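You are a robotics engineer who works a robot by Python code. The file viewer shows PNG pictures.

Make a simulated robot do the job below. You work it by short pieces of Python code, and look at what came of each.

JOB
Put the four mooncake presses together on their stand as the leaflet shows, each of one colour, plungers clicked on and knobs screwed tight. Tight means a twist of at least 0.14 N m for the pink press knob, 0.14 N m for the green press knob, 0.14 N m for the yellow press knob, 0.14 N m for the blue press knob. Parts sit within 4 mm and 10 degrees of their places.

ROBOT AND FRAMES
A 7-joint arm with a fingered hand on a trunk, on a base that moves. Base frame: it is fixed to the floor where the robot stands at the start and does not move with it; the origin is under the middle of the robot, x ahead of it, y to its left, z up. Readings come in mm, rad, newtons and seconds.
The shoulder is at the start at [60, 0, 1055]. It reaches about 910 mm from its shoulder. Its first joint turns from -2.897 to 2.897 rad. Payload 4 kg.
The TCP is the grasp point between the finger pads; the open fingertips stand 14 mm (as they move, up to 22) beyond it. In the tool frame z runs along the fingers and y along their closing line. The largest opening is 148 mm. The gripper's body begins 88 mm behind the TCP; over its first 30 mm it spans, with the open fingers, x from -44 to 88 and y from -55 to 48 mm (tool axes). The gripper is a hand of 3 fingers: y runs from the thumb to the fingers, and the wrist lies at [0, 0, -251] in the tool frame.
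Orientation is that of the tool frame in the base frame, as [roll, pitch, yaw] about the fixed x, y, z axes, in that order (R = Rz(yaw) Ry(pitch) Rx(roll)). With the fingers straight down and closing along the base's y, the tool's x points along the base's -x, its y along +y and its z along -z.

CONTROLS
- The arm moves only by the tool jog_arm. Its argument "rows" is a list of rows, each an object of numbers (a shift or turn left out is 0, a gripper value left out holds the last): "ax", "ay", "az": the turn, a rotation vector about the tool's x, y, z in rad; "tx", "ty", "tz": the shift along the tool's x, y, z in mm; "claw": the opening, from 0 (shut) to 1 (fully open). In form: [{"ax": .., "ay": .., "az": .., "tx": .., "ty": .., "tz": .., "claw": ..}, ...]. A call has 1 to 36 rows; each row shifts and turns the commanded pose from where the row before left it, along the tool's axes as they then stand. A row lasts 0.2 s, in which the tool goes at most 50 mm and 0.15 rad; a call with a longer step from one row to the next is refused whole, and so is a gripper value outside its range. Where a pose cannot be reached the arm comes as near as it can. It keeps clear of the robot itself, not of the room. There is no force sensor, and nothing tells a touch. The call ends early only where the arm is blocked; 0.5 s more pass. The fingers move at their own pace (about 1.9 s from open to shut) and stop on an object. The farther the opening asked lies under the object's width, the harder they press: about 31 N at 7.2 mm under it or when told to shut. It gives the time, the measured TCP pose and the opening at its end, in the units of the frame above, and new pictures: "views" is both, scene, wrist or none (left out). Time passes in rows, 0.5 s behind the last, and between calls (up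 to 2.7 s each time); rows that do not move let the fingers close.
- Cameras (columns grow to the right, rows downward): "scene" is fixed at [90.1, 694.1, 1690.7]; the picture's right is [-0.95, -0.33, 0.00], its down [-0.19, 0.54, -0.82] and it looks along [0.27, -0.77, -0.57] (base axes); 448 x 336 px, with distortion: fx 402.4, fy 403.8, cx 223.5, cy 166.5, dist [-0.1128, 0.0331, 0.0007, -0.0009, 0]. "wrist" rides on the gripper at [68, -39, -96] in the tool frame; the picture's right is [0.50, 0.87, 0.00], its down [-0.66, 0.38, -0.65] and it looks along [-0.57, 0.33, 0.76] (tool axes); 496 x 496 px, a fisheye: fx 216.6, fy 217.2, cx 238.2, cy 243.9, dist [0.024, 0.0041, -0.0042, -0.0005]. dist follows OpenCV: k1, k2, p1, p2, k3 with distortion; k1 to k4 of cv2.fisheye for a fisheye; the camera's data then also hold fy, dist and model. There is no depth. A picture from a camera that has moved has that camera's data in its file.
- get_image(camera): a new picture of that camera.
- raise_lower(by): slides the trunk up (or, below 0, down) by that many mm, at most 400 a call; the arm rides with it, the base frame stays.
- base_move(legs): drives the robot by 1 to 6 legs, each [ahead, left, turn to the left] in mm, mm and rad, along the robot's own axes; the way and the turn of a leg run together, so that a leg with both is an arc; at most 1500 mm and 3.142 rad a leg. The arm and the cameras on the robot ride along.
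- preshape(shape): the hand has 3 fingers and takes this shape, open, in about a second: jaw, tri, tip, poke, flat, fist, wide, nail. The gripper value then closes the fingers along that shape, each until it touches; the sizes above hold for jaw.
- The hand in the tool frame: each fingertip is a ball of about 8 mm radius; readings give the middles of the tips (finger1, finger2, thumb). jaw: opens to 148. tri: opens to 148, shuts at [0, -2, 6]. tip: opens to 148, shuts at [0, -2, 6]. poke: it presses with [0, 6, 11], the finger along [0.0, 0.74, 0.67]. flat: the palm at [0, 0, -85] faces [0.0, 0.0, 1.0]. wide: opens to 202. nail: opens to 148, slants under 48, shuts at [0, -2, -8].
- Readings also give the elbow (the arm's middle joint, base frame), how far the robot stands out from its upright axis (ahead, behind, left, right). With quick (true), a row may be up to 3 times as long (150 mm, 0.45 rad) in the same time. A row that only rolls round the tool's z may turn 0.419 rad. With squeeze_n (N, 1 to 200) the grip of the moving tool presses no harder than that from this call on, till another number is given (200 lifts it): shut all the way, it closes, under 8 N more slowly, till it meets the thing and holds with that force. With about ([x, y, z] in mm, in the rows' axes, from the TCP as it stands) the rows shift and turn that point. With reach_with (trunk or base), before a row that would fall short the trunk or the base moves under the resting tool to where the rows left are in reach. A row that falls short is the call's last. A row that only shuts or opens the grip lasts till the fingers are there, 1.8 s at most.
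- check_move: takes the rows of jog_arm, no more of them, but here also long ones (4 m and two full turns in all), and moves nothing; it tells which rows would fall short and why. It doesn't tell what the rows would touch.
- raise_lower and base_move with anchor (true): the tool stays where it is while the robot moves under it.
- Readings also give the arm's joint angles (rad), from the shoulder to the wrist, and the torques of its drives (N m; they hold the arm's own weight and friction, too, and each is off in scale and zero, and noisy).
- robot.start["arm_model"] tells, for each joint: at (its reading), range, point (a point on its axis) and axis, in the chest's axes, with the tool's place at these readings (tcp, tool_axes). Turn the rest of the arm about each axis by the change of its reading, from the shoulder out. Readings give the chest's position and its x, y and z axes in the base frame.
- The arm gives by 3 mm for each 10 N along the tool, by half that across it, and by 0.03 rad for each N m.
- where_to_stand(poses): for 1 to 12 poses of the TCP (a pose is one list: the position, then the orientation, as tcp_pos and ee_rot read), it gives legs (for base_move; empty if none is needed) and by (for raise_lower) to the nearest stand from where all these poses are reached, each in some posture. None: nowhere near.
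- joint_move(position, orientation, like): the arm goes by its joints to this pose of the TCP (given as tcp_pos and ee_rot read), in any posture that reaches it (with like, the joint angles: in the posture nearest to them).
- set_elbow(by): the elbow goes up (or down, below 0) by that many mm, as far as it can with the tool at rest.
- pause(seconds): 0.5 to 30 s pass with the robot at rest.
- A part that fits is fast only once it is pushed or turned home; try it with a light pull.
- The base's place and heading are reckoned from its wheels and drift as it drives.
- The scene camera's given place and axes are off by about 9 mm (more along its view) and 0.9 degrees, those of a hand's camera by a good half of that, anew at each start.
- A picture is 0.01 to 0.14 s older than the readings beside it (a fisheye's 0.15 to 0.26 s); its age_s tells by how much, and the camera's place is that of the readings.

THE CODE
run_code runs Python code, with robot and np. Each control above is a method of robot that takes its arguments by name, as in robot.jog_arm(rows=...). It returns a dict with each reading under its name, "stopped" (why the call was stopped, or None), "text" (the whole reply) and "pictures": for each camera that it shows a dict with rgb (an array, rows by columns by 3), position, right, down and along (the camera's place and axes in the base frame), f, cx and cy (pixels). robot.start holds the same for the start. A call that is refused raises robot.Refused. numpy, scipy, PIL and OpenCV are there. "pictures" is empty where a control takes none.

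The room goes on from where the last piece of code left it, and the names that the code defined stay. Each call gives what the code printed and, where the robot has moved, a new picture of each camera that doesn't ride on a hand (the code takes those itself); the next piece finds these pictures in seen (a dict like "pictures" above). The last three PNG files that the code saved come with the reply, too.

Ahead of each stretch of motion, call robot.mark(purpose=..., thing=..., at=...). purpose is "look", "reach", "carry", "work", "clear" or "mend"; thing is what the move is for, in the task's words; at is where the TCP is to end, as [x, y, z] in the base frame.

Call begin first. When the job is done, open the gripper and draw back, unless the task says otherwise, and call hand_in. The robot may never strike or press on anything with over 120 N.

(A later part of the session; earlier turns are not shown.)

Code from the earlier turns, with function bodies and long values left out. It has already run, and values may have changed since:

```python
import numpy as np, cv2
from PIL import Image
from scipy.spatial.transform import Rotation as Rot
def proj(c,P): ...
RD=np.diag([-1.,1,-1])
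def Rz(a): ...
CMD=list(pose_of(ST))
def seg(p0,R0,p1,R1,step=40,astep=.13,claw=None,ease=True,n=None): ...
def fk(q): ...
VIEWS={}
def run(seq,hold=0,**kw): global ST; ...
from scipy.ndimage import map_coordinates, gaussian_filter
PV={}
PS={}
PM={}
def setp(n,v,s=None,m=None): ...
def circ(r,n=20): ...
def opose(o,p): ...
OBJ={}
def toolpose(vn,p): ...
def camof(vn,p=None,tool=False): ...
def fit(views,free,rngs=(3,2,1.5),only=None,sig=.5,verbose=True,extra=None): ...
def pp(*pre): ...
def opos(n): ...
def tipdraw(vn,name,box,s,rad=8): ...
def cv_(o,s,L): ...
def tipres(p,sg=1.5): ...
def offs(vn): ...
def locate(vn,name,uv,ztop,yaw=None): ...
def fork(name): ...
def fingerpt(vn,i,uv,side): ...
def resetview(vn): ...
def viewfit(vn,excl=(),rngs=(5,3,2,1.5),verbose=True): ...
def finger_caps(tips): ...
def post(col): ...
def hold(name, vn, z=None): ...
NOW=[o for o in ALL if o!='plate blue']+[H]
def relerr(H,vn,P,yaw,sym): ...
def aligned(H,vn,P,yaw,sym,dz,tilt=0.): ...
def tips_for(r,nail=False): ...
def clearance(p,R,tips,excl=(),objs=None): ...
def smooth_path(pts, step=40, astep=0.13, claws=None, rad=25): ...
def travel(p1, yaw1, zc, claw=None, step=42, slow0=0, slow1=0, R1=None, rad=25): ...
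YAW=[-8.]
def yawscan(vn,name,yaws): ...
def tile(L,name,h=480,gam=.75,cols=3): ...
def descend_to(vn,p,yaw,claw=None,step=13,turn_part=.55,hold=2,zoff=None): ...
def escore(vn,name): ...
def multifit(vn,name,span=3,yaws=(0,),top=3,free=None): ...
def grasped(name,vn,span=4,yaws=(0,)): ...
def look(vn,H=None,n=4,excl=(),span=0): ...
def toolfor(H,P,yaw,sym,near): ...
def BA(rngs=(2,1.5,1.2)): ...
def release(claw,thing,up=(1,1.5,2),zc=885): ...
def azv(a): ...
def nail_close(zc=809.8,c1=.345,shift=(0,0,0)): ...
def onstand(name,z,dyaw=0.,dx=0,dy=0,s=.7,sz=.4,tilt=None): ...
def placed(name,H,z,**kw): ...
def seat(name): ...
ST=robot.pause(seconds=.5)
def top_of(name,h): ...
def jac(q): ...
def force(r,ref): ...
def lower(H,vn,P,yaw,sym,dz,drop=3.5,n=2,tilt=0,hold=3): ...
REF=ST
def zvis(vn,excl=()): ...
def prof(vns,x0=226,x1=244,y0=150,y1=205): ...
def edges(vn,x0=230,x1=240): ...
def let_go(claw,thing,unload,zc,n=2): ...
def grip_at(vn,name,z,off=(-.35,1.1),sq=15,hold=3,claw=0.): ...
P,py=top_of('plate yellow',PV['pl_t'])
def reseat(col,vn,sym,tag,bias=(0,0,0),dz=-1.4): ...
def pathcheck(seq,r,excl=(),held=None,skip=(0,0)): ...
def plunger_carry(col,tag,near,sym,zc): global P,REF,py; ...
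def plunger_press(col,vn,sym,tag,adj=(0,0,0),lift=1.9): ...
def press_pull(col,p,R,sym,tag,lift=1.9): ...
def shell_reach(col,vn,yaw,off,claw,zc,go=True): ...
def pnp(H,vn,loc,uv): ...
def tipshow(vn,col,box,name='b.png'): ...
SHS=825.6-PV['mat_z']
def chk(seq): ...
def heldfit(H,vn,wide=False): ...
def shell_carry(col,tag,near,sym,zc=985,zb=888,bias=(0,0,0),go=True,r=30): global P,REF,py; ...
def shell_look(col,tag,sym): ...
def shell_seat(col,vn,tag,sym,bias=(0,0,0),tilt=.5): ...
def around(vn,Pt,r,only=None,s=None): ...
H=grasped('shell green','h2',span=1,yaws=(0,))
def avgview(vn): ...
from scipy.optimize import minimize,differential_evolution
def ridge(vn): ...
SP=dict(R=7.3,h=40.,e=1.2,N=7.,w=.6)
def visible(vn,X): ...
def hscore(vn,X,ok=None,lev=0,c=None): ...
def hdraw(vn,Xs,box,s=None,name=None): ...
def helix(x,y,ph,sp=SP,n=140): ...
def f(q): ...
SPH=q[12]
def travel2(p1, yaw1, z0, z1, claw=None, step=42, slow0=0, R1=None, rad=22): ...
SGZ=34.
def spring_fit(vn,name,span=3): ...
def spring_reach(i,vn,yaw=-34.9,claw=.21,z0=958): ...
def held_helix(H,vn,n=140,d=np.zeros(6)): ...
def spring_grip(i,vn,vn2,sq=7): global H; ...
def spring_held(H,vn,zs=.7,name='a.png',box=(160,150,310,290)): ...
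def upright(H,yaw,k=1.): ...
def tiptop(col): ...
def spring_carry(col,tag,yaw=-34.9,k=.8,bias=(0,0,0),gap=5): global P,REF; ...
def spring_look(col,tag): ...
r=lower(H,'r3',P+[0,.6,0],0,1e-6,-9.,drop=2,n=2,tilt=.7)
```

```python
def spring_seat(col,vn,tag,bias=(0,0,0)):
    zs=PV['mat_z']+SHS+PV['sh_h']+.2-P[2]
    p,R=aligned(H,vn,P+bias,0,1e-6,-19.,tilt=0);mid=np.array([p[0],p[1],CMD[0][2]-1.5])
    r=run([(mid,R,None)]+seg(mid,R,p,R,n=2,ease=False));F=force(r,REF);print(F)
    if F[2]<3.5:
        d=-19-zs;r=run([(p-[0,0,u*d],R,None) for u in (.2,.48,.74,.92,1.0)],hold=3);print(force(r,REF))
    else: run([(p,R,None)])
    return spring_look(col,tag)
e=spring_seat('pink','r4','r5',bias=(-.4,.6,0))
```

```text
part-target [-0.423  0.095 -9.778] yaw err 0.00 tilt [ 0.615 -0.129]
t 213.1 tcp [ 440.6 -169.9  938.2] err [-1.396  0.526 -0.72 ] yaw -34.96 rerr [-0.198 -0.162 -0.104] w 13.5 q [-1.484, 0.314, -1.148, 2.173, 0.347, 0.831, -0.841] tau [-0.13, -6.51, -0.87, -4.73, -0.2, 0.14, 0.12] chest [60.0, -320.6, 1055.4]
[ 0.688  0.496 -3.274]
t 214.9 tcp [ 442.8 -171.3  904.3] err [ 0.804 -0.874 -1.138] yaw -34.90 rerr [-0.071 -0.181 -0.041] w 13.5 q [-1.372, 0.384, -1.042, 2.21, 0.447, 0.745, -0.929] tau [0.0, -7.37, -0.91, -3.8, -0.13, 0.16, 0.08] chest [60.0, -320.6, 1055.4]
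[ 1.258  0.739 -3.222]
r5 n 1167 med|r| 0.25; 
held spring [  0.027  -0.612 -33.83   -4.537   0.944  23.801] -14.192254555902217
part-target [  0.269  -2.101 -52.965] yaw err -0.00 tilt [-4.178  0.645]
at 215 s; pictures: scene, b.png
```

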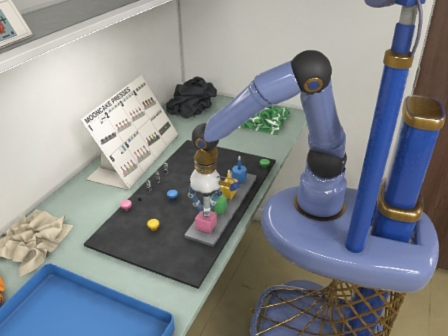

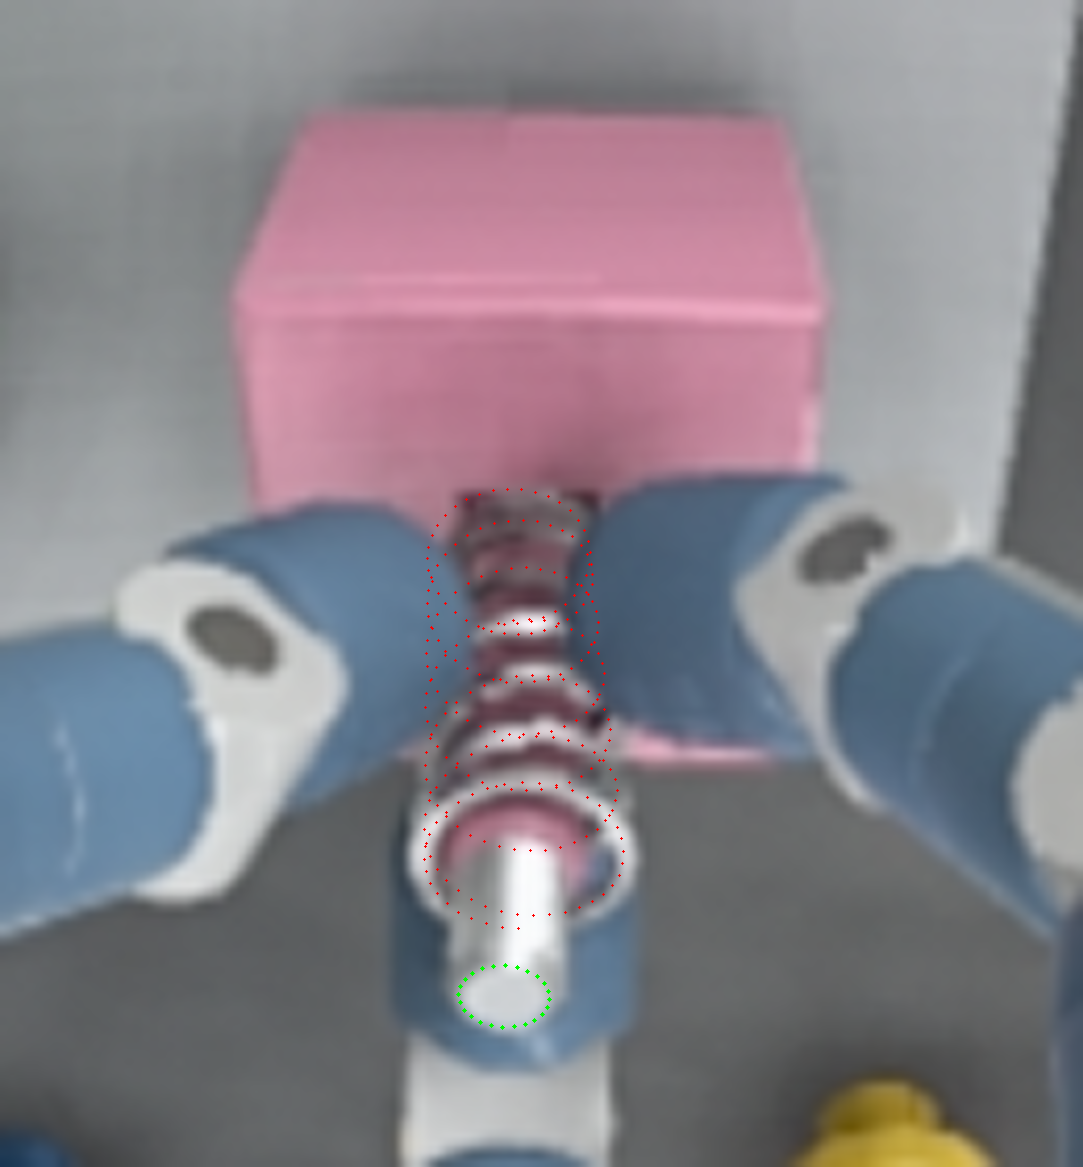

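```python
def spring_placed(i,col):
    name='spring %d'%i;fork(name);OBJ[name]['col']=col;onstand(name,SHS+PV['sh_h']);NOW.remove(H);NOW.append(name)
let_go(.22,'spring',0,958,n=1);spring_placed(0,'pink')
spring_reach(1,'r6',claw=.22)
```

```text
t 216.3 tcp [ 442.8 -171.3  904.2] err [ 0.804 -0.874 -1.238] yaw -34.95 rerr [-0.123 -0.354 -0.096] w 31.3 q [-1.372, 0.384, -1.042, 2.21, 0.447, 0.745, -0.929] tau [0.06, -7.06, -1.01, -4.02, -0.12, 0.09, 0.1] chest [60.0, -320.6, 1055.4]
min clearance (13.1, 'spring 2', 11) of 12
[ 711.754 -299.313  841.169] [(1.1, 'spring 1'), (13.1, 'spring 2')]
t 219.4 tcp [ 711.5 -299.2  840.8] err [-0.254  0.113 -0.669] yaw -34.93 rerr [-0.206 -0.136 -0.027] w 31.4 q [-0.415, 1.068, -0.752, 1.155, 0.707, 1.166, -1.295] tau [-0.1, -18.18, -2.92, -3.78, -0.14, 0.08, 0.08] chest [59.1, -320.1, 1054.4]
r6 n 86 med|r| 0.12; 
spring [ 711.734 -298.444] [-0.362 -0.234] -19.532262802124023
at 219 s; pictures: scene, a.png
```

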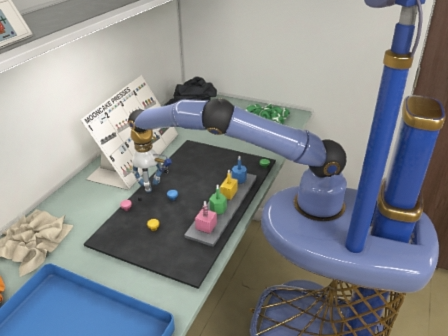

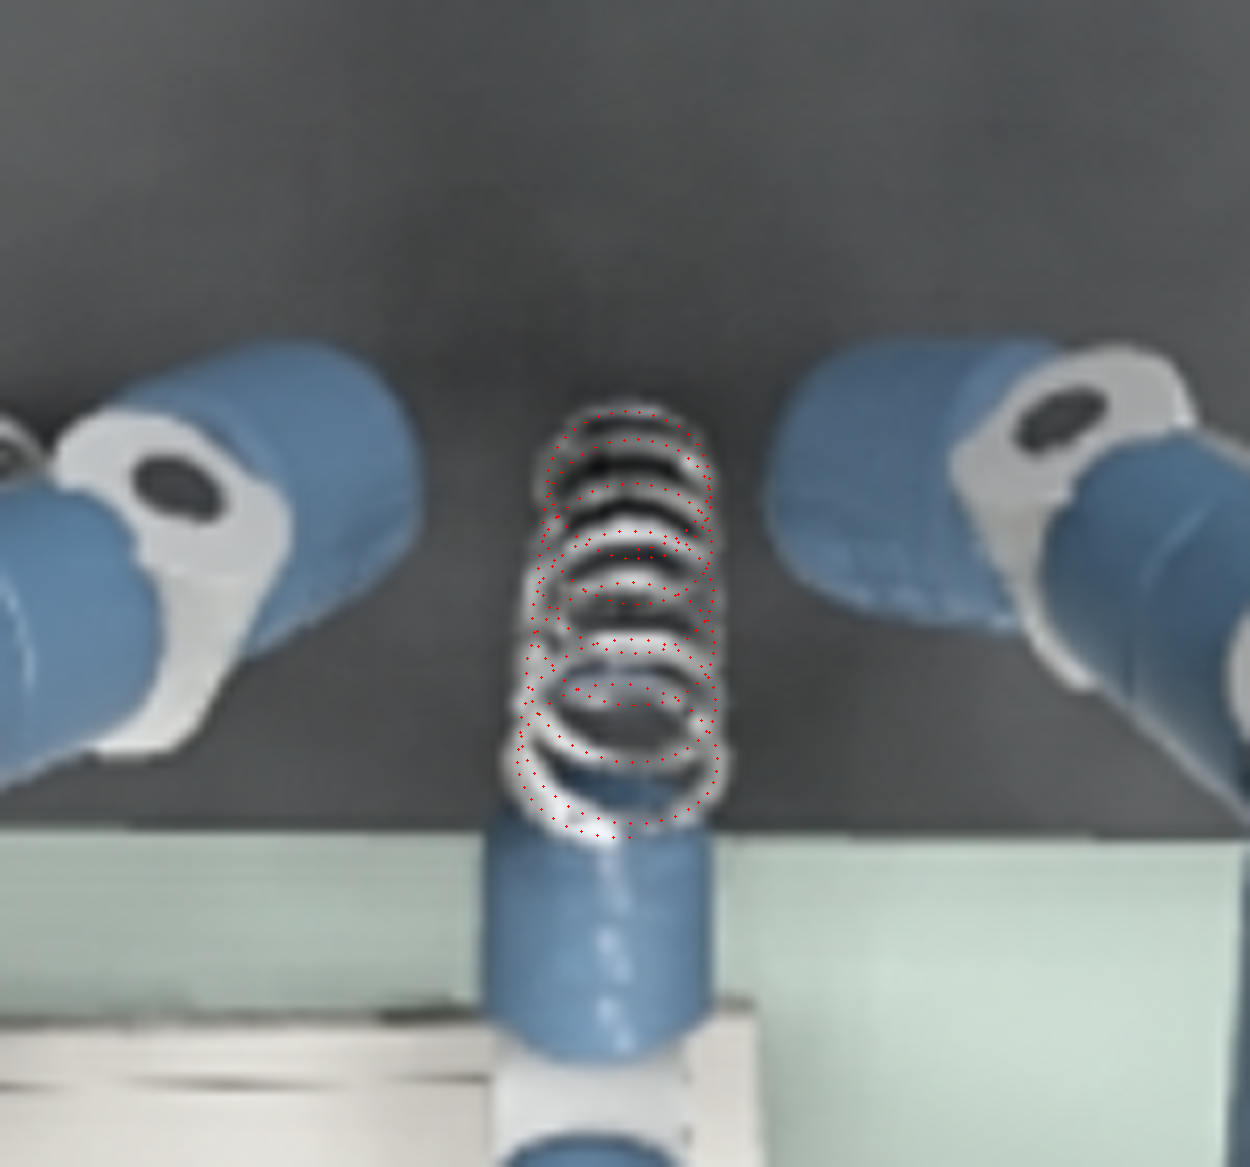

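```python
def spring_held(H,vn,zs=.7,name='a.png',box=(160,150,310,290)):
    keys=[H+k for k in('.x','.y','.z','.rx','.ry','.yaw')];k0=np.array([PV[n] for n in keys]);c=camof(vn);k0[5]=34.9
    X=held_helix(H,vn);uv=proj(c,X);im=VIEWS[vn]['f32'];b=cv2.GaussianBlur(im[:,:,2]-im[:,:,0],(0,0),1.)
    zl=helix(0,0,SPH)[:,2];ok=~((map_coordinates(b,[uv[:,1],uv[:,0]],order=1)>22)&(zl<26))
    def f(x):
        for n,v in zip(keys,x): PV[n]=v
        cx,cy=x[0]+24*np.radians(x[4]),x[1]-24*np.radians(x[3])
        return -hscore(vn,held_helix(H,vn),ok,0,c)+.15*((x[2]-k0[2])/zs)**2+.2*((x[5]-k0[5])/8)**2+.1*(x[3]**2+x[4]**2)/1.5**2+.1*((cx-0)**2+(cy-1.2)**2)/.6**2
    s=differential_evolution(f,[(a-b,a+b) for a,b in zip(k0,(3,3,2,5,5,15))],seed=1,popsize=12,maxiter=80,tol=2e-3,x0=k0);f(s.x)
    for n,v in zip(keys,s.x): PM[n]=v
    print('held spring',s.x,s.fun);return hdraw(vn,[held_helix(H,vn,260)],box,name=name)
def spring_grip(i,vn,vn2,sq=7):
    global H
    name='spring %d'%i;grip_at(vn,name,PV['mat_z']+SGZ,off=(-.1,1.2),sq=sq,hold=2)
    look(vn2,excl=[name]);H=hold(name,vn2);NOW.remove(name);NOW.append(H);spring_held(H,vn2)
spring_grip(1,'r6','r7')
if 9<ST['grip_width']<17: spring_carry('green','r8',k=.6)
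```

```text
corr [ 0.52   1.391 -0.22 ]
t 221.2 tcp [ 712.2 -299.   840.8] err [-0.074 -1.078 -0.449] yaw -34.93 rerr [-0.272 -0.23  -0.027] w 10.2 q [-0.415, 1.07, -0.752, 1.15, 0.705, 1.168, -1.29] tau [0.06, -17.8, -2.64, -4.18, -0.06, 0.11, 0.11] chest [59.1, -320.1, 1054.4]
[[12.7, 7.6, 6.6], [-11.6, 6.9, 5.1], [-0.2, -10.8, 6.5]]
r7 n 93 med|r| 0.16; 
held spring [ -0.27    0.983 -34.68   -3.664   0.443  39.295] -13.996776513857874
min clearance (16.8, 'held-plunger green', 9) of 12
t 224.3 tcp [ 433.8 -260.3  961.6] err [ 0.165  1.037 -1.375] yaw -34.98 rerr [ 0.065  0.069 -0.079] w 10.2 q [-1.419, 0.035, -1.264, 2.255, 0.079, 0.85, -0.857] tau [0.0, -1.44, 1.08, -5.18, -0.05, 0.19, 0.08] chest [59.1, -320.2, 1055.1]
r8 n 1393 med|r| 0.37; 
held spring [ -0.878   1.538 -34.322  -3.438   1.199  33.362] -15.93476513962025
part-target [-1.498  0.758  4.351] yaw err -0.00 tilt [-0.455  1.402]
at 224 s; pictures: scene, a.png, b.png
```

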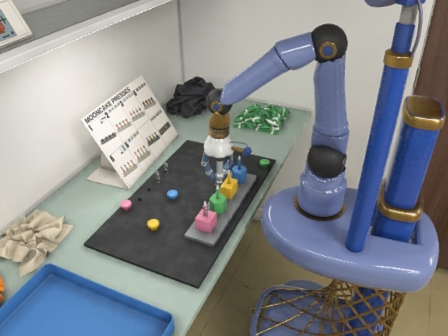

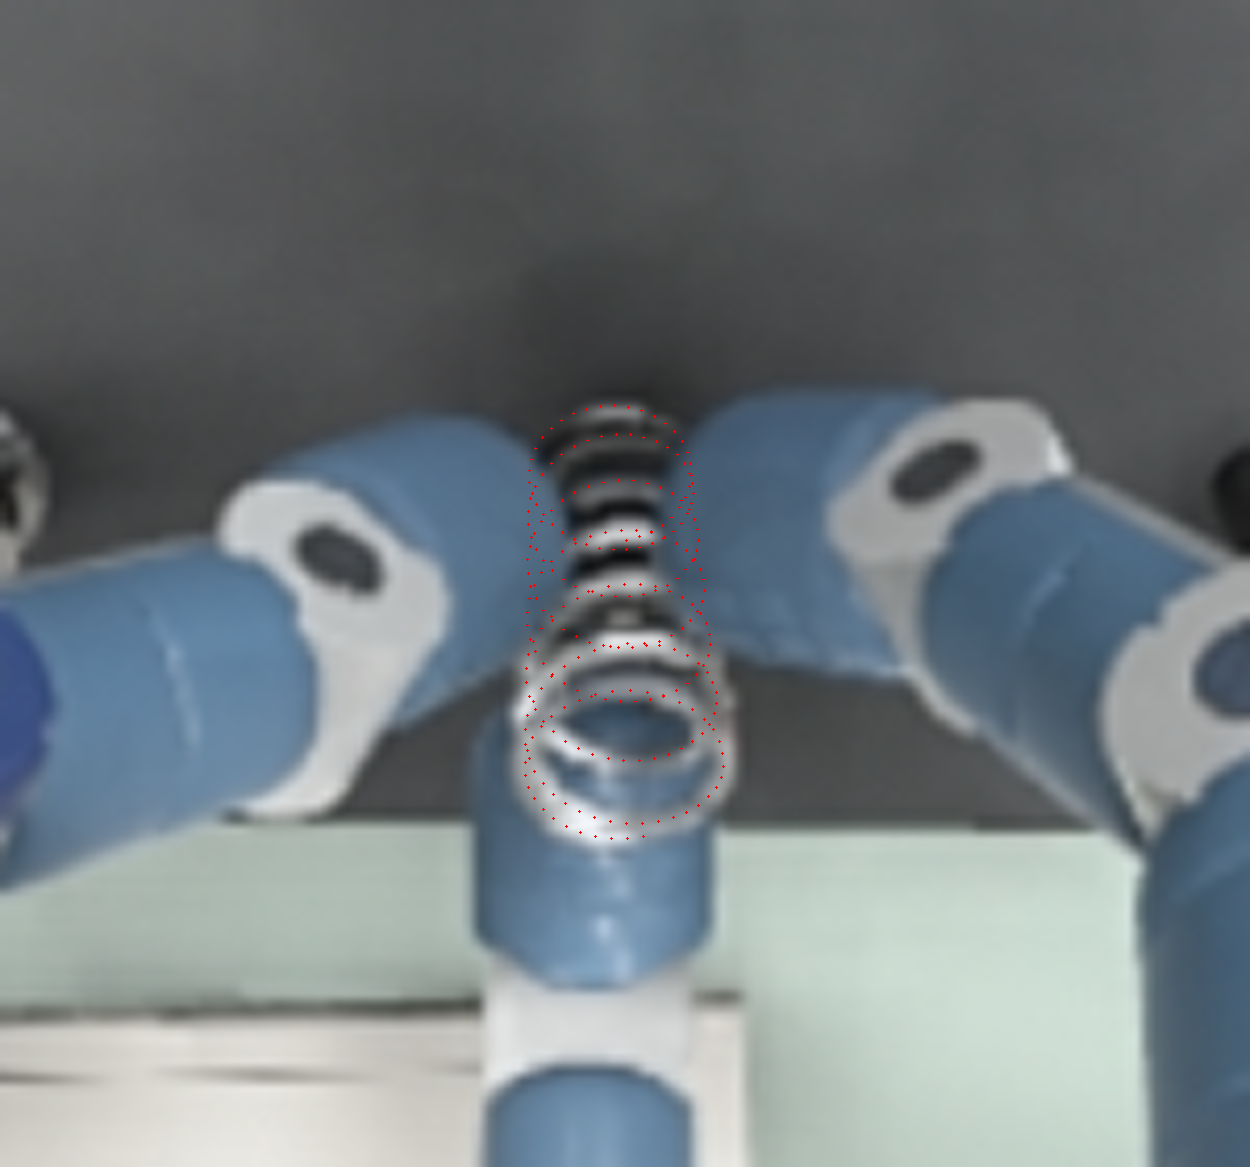

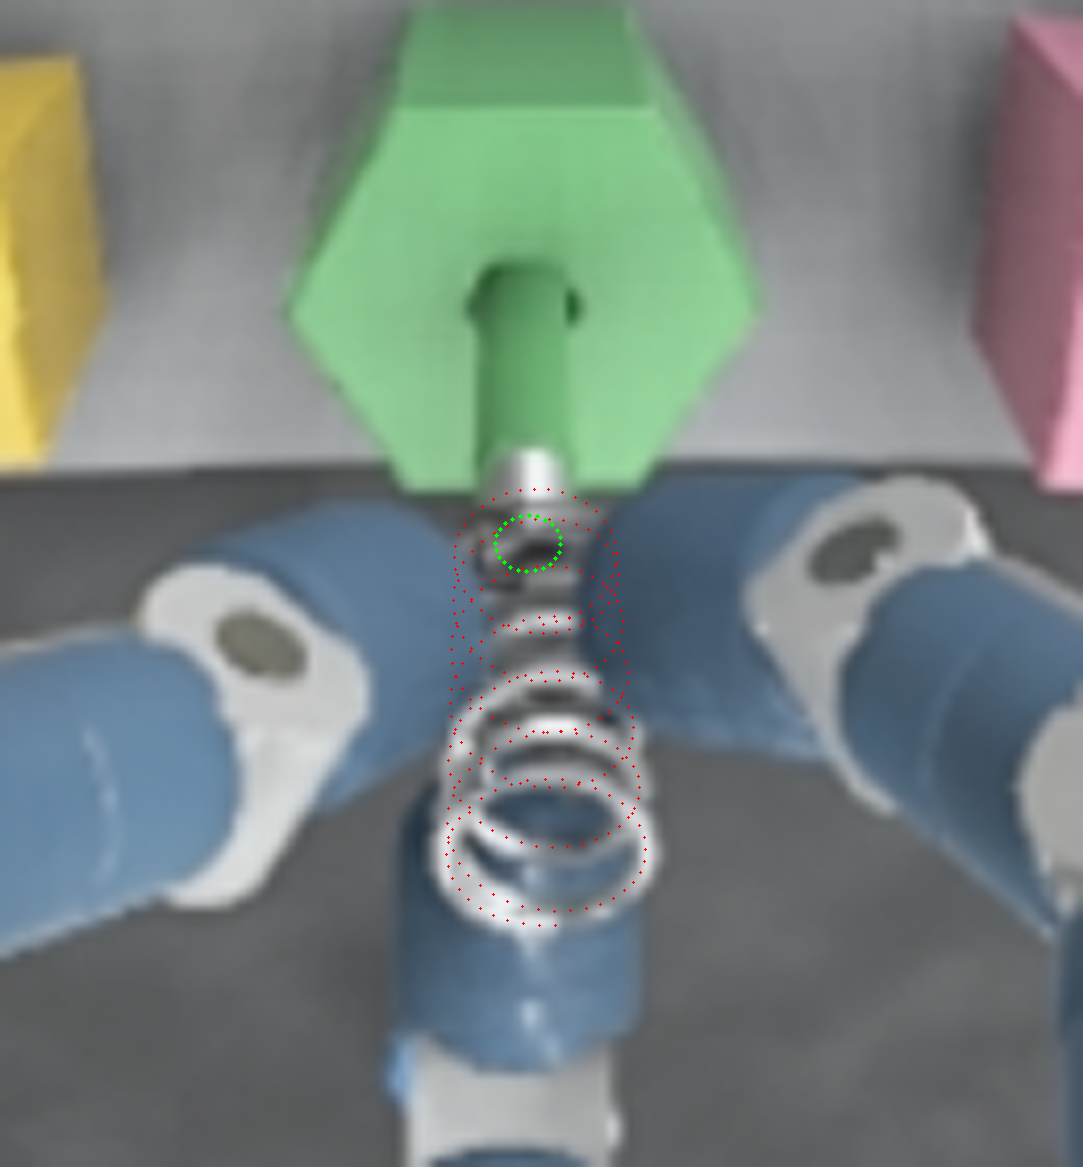

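```python
SP['R']=7.35
r=lower(H,'r8',P+[-.3,0,0],0,1e-6,-8.,drop=1.5,n=2,tilt=.5);print(force(r,REF))
e=spring_look('green','r9')
```

```text
part-target [-1.198  0.758  4.351] yaw err -0.00 tilt [-0.455  1.402]
t 225.6 tcp [ 433.7 -262.3  950.4] err [-0.715 -0.068 -0.197] yaw -35.01 rerr [-0.021 -0.028 -0.132] w 10.0 q [-1.384, 0.079, -1.253, 2.281, 0.143, 0.799, -0.927] tau [-0.1, -2.78, 0.76, -4.61, -0.13, 0.1, 0.13] chest [59.1, -320.3, 1055.1]
[-0.113  0.253  1.05 ]
r9 n 1407 med|r| 0.32; 
held spring [ -1.154   1.438 -34.191  -3.516   1.756  31.626] -15.349854687665896
part-target [-0.985 -0.205 -7.257] yaw err -0.00 tilt [0.031 1.23 ]
at 226 s; pictures: scene, b.png
```

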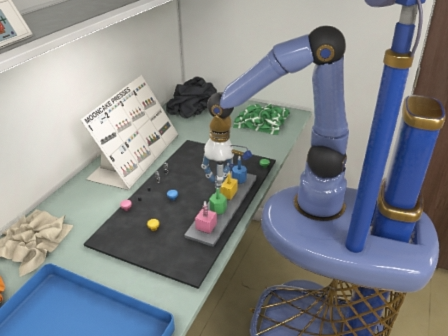

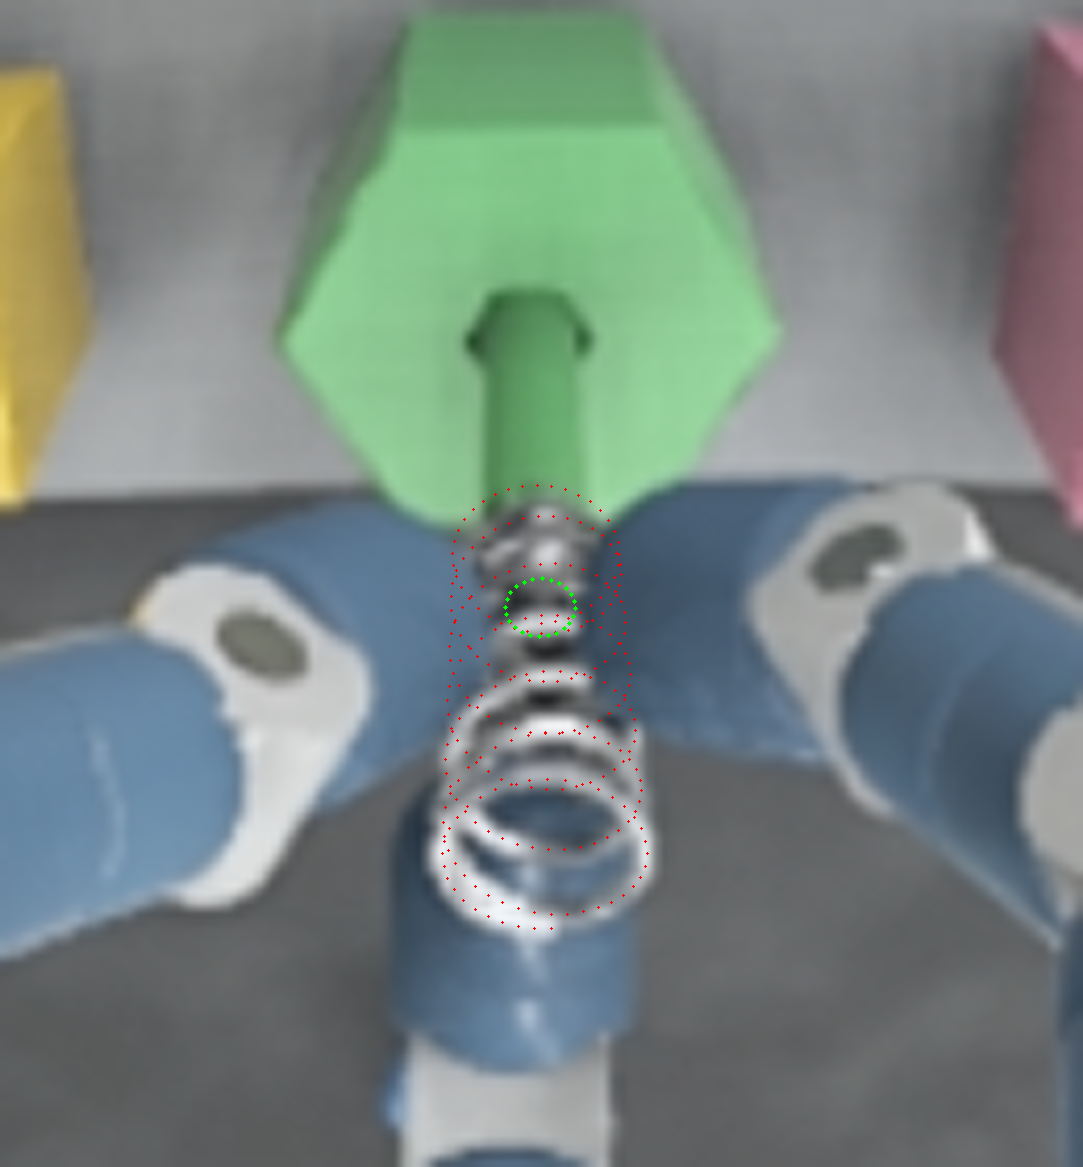

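```python
e=spring_seat('green','r9','r10',bias=(-.8,0,0))
```

```text
part-target [-0.185 -0.205 -7.257] yaw err -0.00 tilt [0.031 1.23 ]
t 226.7 tcp [ 434.3 -261.6  939. ] err [-0.299  0.426  0.146] yaw -35.01 rerr [-0.115  0.038 -0.133] w 9.2 q [-1.325, 0.136, -1.218, 2.299, 0.225, 0.768, -1.012] tau [-0.16, -3.56, 0.07, -4.44, -0.1, 0.07, 0.1] chest [59.1, -320.3, 1055.1]
[0.093 0.609 0.098]
t 228.5 tcp [ 433.7 -262.1  906.5] err [-0.899 -0.074  1.128] yaw -35.01 rerr [-0.021 -0.028 -0.132] w 9.2 q [-1.197, 0.258, -1.122, 2.339, 0.417, 0.691, -1.194] tau [0.12, -5.2, -0.11, -3.64, -0.13, 0.11, 0.11] chest [59.5, -319.7, 1055.5]
[ 1.329  1.287 -2.465]
r10 n 1243 med|r| 0.39; 
held spring [ -0.824   1.402 -33.694  -4.162   1.682  34.564] -12.899612259689565
part-target [ -0.143  -0.548 -51.882] yaw err -0.00 tilt [-0.576  1.472]
at 229 s; pictures: scene, b.png
```

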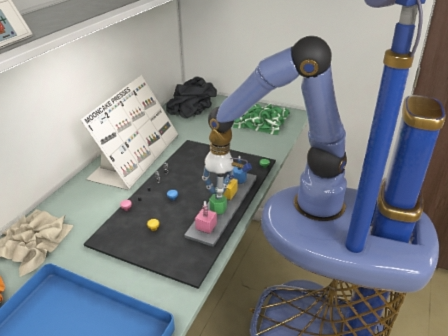

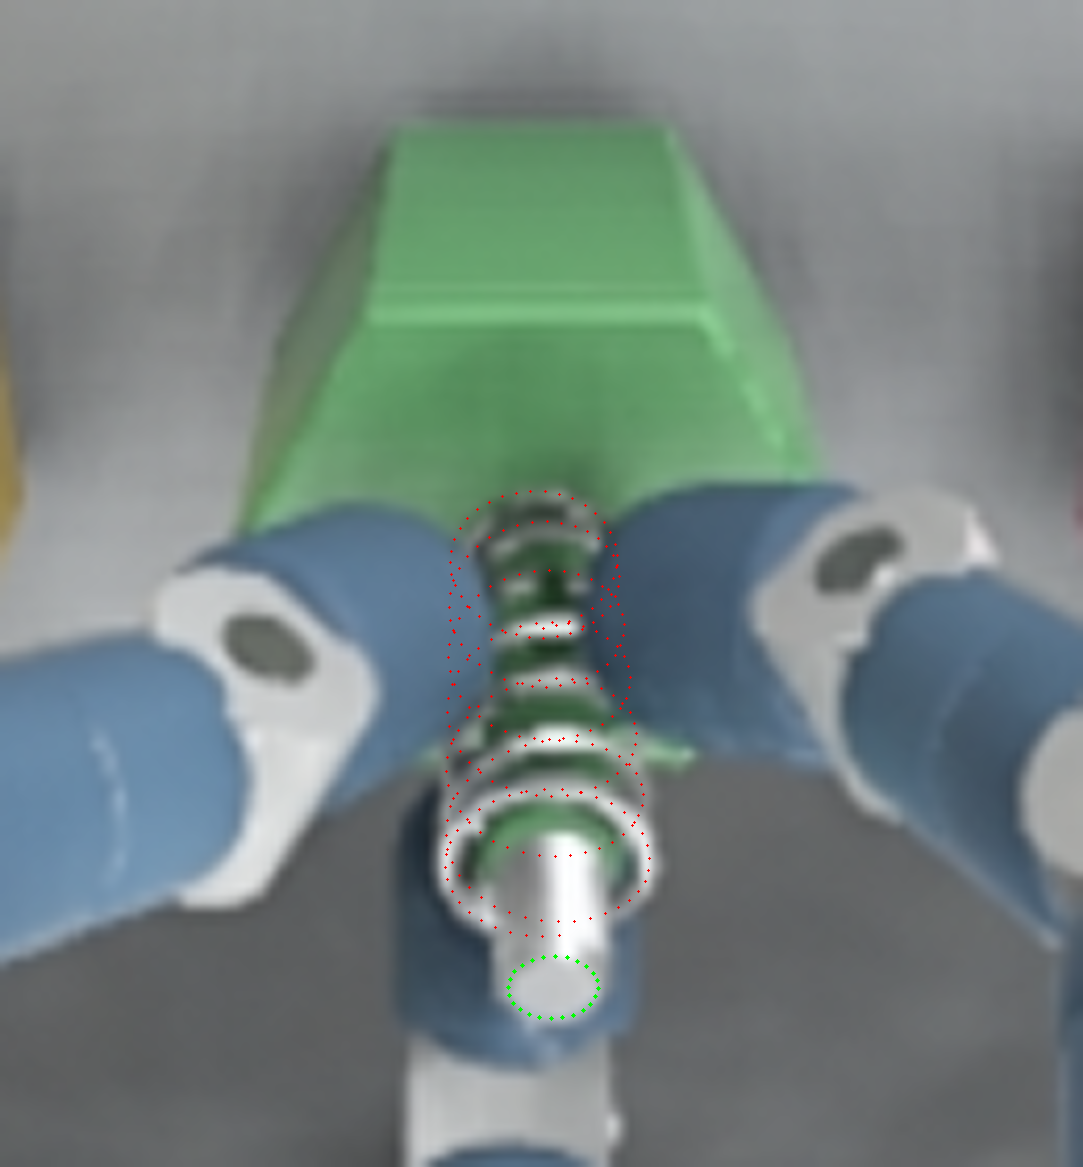

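```python
let_go(.22,'spring',0,958,n=1);spring_placed(1,'green')
spring_reach(2,'r11',claw=.22)
```

```text
t 229.9 tcp [ 433.7 -262.1  906.1] err [-0.899 -0.074  0.728] yaw -35.01 rerr [-0.021 -0.028 -0.132] w 30.3 q [-1.196, 0.26, -1.121, 2.339, 0.419, 0.691, -1.196] tau [-0.03, -5.1, -0.24, -3.92, -0.11, 0.12, 0.12] chest [59.5, -319.8, 1055.5]
min clearance (13.1, 'spring 3', 11) of 12
[ 706.518 -359.171  841.169] [(1.1, 'spring 2'), (13.0, 'spring 3')]
t 233.0 tcp [ 705.4 -359.1  843.2] err [-1.118  0.071  1.731] yaw -34.81 rerr [-0.14  -0.042  0.087] w 30.4 q [-0.33, 1.065, -0.771, 1.183, 0.726, 1.161, -1.415] tau [-0.32, -17.93, -3.07, -3.63, -0.13, 0.12, 0.11] chest [59.1, -320.5, 1055.6]
r11 n 120 med|r| 0.12; 
spring [ 706.882 -358.274] [ 0.021 -0.205] -18.624664306640625
at 233 s; pictures: scene, a.png
```

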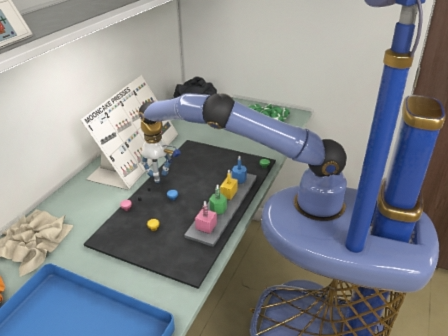

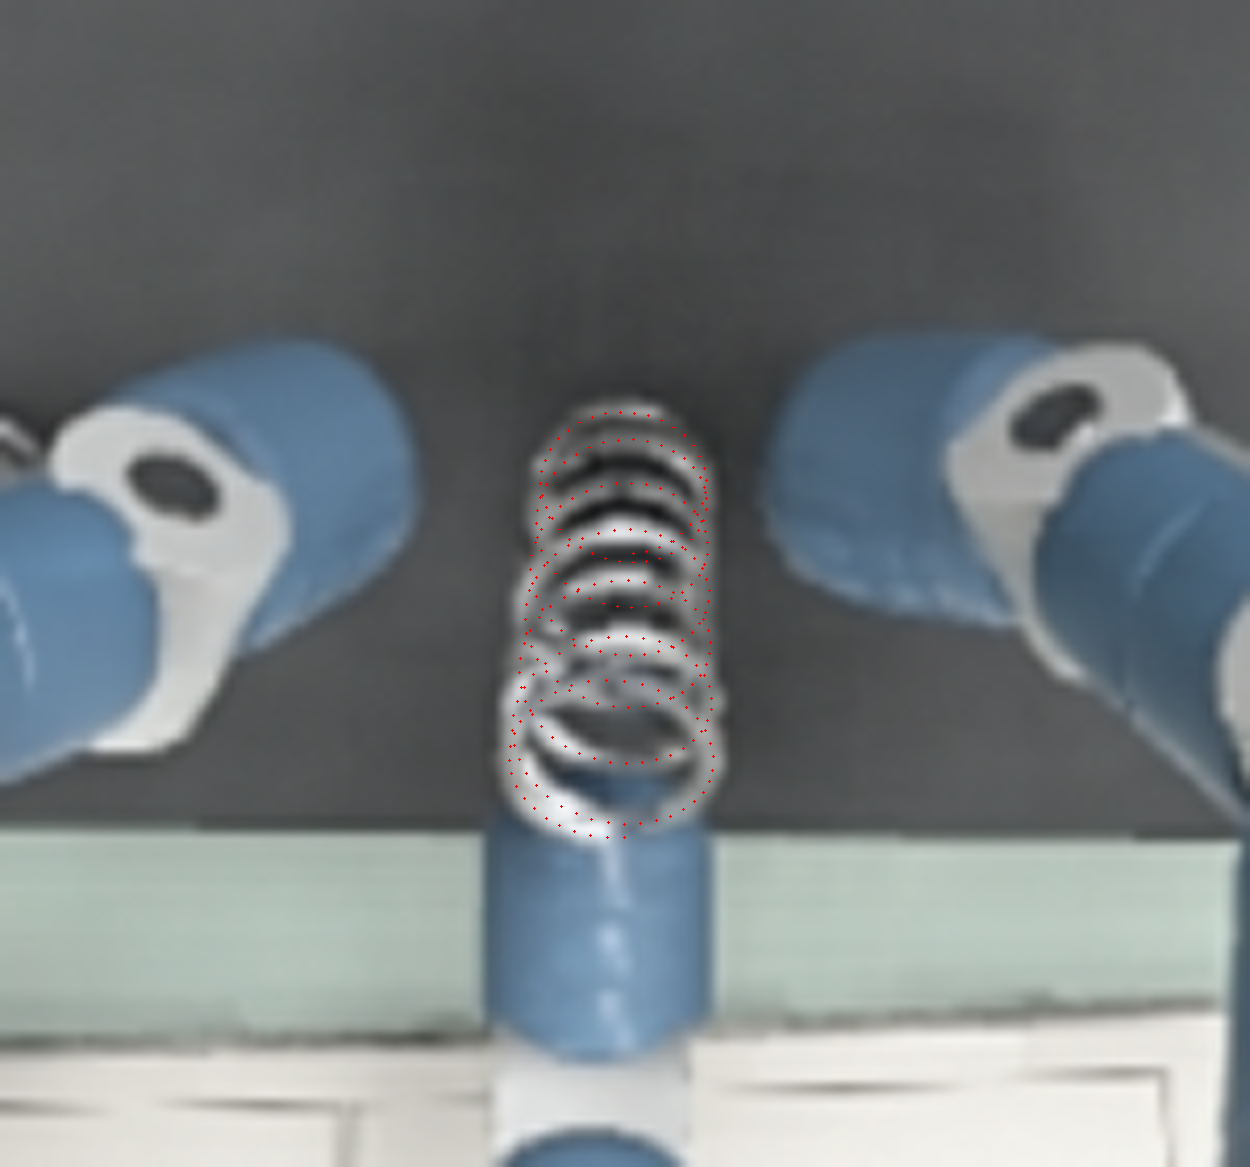

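```python
spring_grip(2,'r11','r12')
if 8<ST['grip_width']<17: spring_carry('yellow','r13',k=.7)
```

```text
corr [ 0.919  0.894 -0.903]
t 234.7 tcp [ 706.9 -358.   839.3] err [-0.537  0.277 -1.266] yaw -34.81 rerr [-0.14  -0.042  0.087] w 10.8 q [-0.332, 1.068, -0.77, 1.18, 0.726, 1.161, -1.412] tau [0.06, -17.57, -2.96, -4.05, -0.13, 0.16, 0.08] chest [59.1, -320.5, 1055.6]
[[10.2, 6.8, 6.6], [-12.2, 7.2, 6.6], [-0.1, -13.0, 5.6]]
r12 n 119 med|r| 0.15; 
held spring [  0.175   0.053 -33.534  -2.272   1.547  36.3  ] -16.42060772079146
min clearance (15.9, 'held-plunger yellow', 9) of 12
t 237.9 tcp [ 424.8 -348.9  960.7] err [-1.031  0.674 -0.969] yaw -34.85 rerr [-0.007  0.206  0.043] w 10.8 q [-1.356, -0.133, -1.391, 2.292, -0.157, 0.852, -0.901] tau [0.43, 0.73, 2.26, -4.58, -0.14, 0.1, 0.13] chest [59.6, -319.9, 1054.1]
r13 n 1336 med|r| 0.35; 
held spring [ -0.147   0.256 -33.429  -1.884   1.992  30.544] -17.18277276740937
part-target [-0.76  -0.634  3.707] yaw err 0.00 tilt [0.27  0.941]
at 238 s; pictures: scene, a.png, b.png
```

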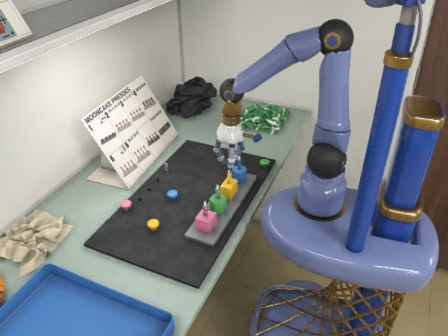

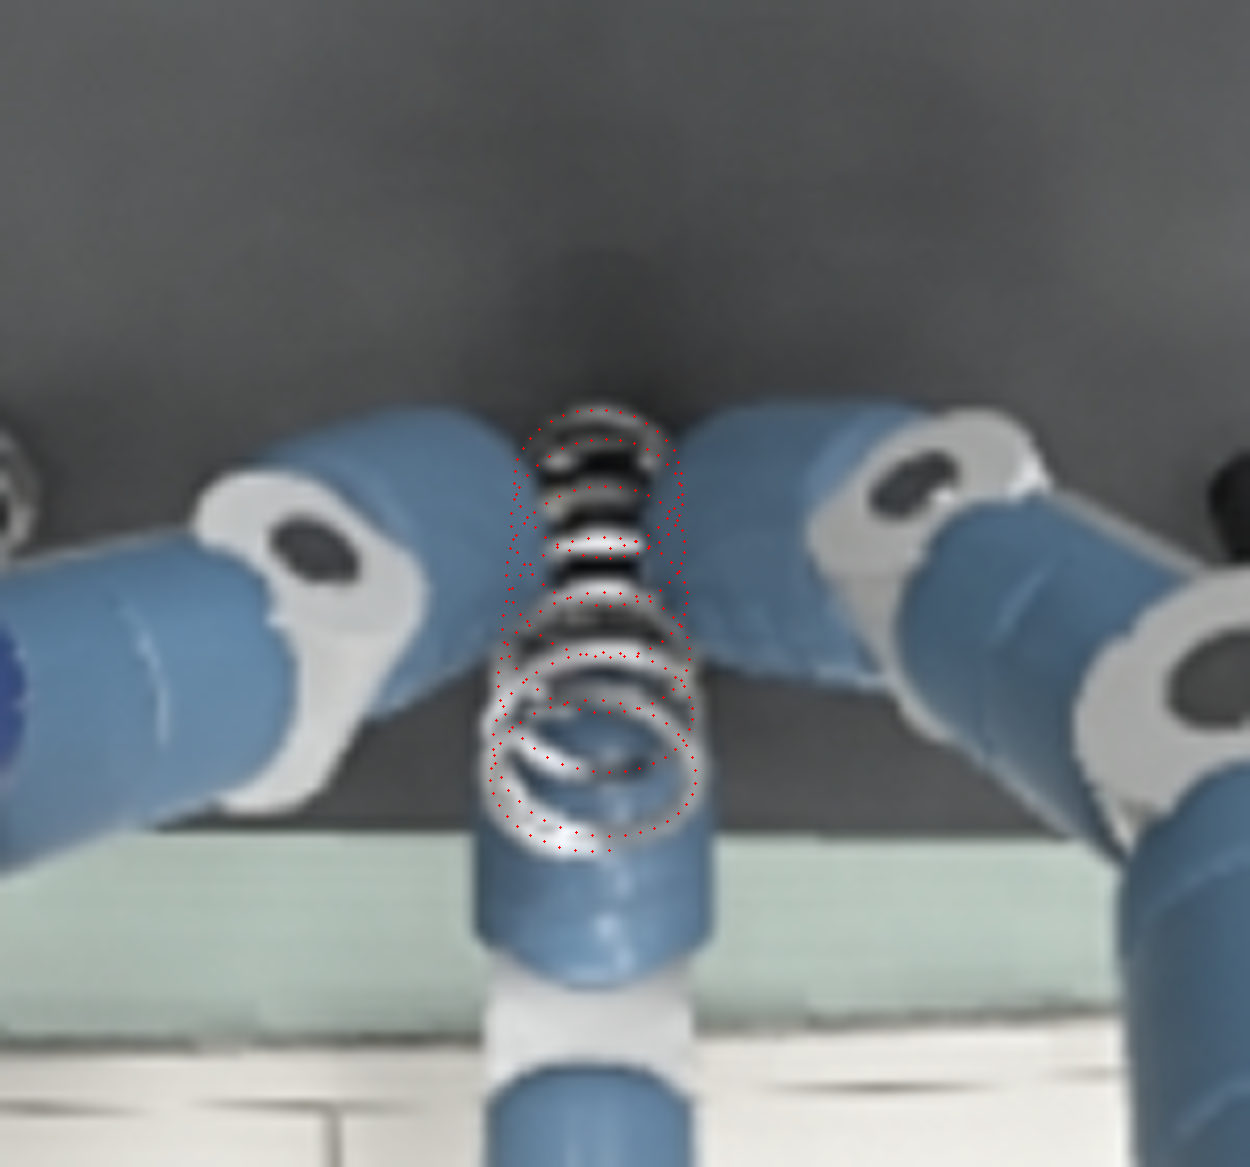

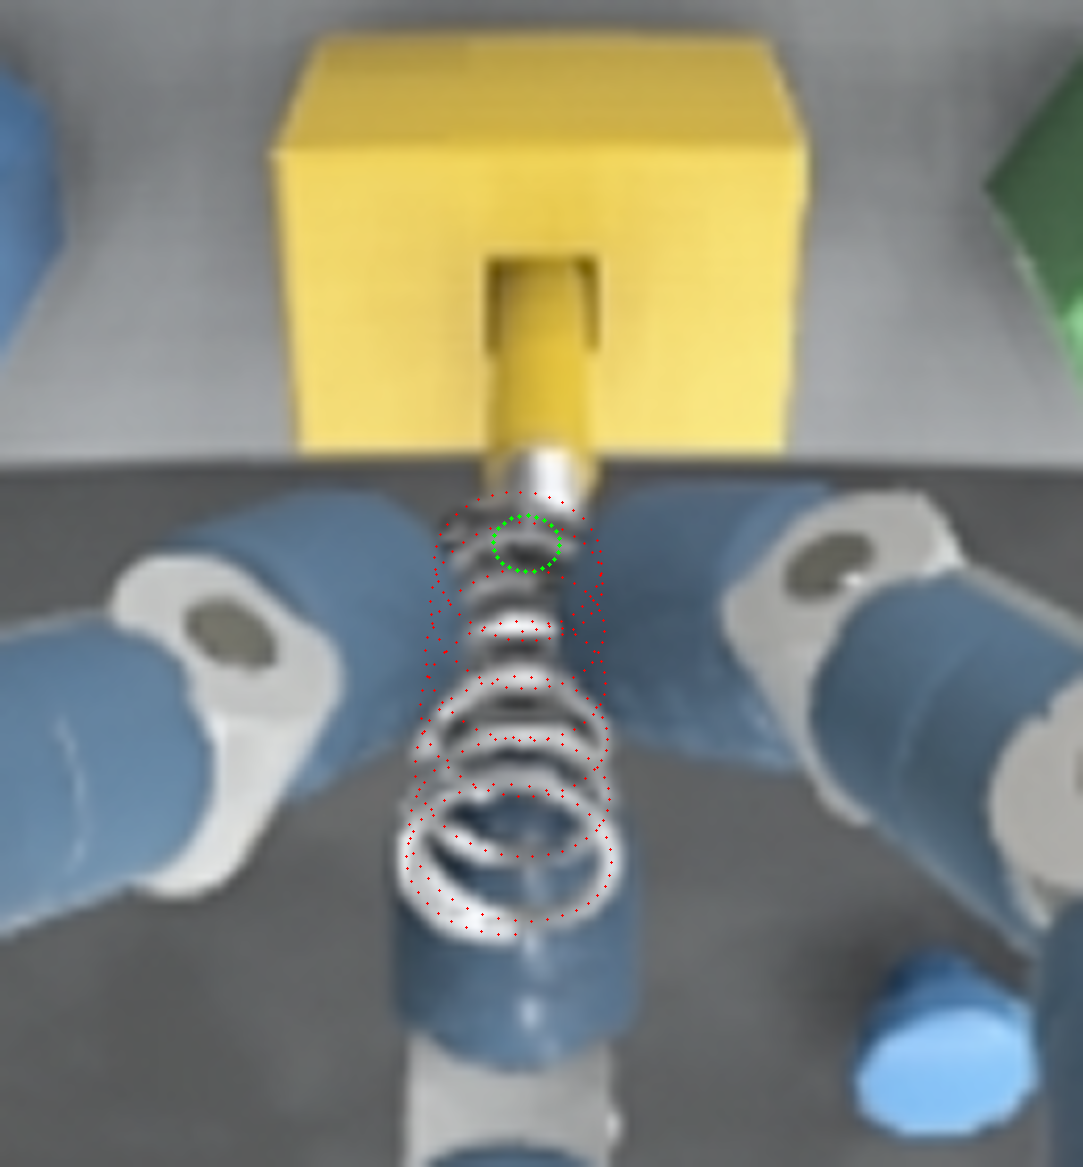

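```python
def refit_press(col,vns):
    for k in ('plunger ','shell '):
        n=k+col;PS[n+'.x']=PS[n+'.y']=1.;fit(vns,[n+'.x',n+'.y',n+'.yaw'],rngs=(3,2,1.5),only=[n],verbose=False);seat(n)
for k in ('plunger ','shell '): 
    old=fork(k+'yellow');VIEWS['r13']['objs']=[k+'yellow' if o==old else o for o in VIEWS['r13']['objs']]
viewfit('r13',['plunger yellow','shell yellow','plate yellow'],rngs=(2,1.5,1.2));refit_press('yellow',['r13']);print(tiptop('yellow')-P);P=tiptop('yellow')
r=lower(H,'r13',P+[-.5,.2,0],0,1e-6,-8.,drop=1.2,n=2,tilt=.3);print(force(r,REF))
e=spring_look('yellow','r14')
```

```text
r13 n 1058 med|r| 0.29; 
plunger yellow on post: dx -0.21 dy 0.52 z-post 8.80 yaw -0.09 sd [np.float64(0.9), np.float64(0.12), 0, np.float64(3.0)]
shell yellow on post: dx 0.43 dy 0.83 z-post -24.75 yaw -0.33 sd [np.float64(0.11), np.float64(0.15), 0, np.float64(0.41)]
[-0.034  0.828  0.   ]
part-target [-0.171 -1.455  3.765] yaw err 0.00 tilt [0.233 0.919]
t 239.2 tcp [ 425.4 -348.8  947.9] err [-0.441 -0.721 -1.999] yaw -34.89 rerr [-0.251 -0.067 -0.014] w 10.7 q [-1.447, -0.11, -1.492, 2.321, -0.143, 0.796, -0.916] tau [0.05, 0.9, 2.02, -4.89, -0.15, 0.15, 0.1] chest [59.7, -319.6, 1055.2]
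[ 0.22   0.001 -1.388]
r14 n 1381 med|r| 0.32; 
held spring [ -0.237   0.417 -33.483  -1.662   2.136  28.428] -16.819098611938266
part-target [-1.467  0.357 -7.639] yaw err 0.00 tilt [0.254 0.314]
at 239 s; pictures: scene, b.png
```

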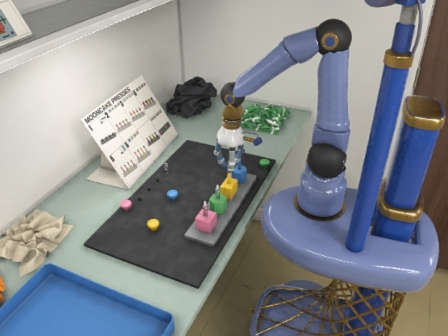

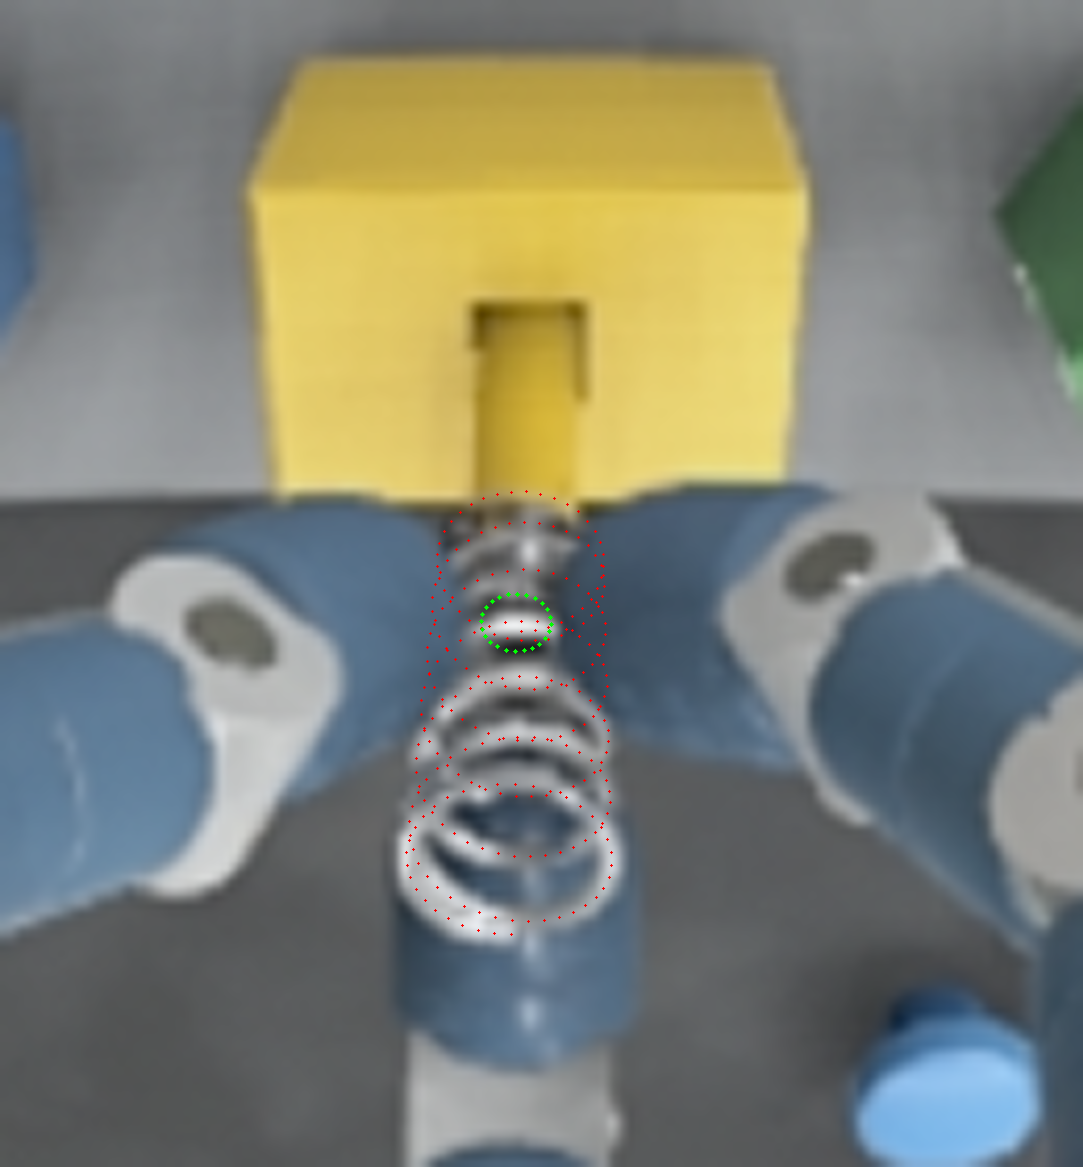

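```python
e=spring_seat('yellow','r14','r15',bias=(-.6,.5,0))
```

```text
part-target [-0.867 -0.143 -7.639] yaw err 0.00 tilt [0.254 0.314]
t 240.3 tcp [ 425.5 -347.9  938.8] err [-1.208  0.036  0.263] yaw -34.89 rerr [-0.251 -0.067 -0.014] w 10.7 q [-1.646, -0.138, -1.679, 2.335, -0.187, 0.761, -0.869] tau [0.44, 3.13, 2.32, -4.53, -0.03, 0.03, 0.04] chest [59.6, -319.5, 1055.0]
[ 0.005 -0.064 -0.657]
t 242.0 tcp [ 425.5 -348.7  905.1] err [-1.208 -0.764 -0.155] yaw -34.89 rerr [-0.251 -0.067 -0.014] w 10.9 q [-1.906, -0.258, -1.906, 2.377, -0.384, 0.674, -0.681] tau [0.16, 5.69, 2.91, -3.93, -0.1, 0.16, 0.06] chest [59.7, -319.6, 1055.0]
[ 1.718 -0.162 -5.769]
r15 n 1307 med|r| 0.31; 
held spring [  0.012  -0.228 -33.229  -0.721   2.669  38.094] -13.637196339281916
part-target [ -0.635   0.401 -51.782] yaw err -0.00 tilt [1.218 0.236]
at 242 s; pictures: scene, b.png
```

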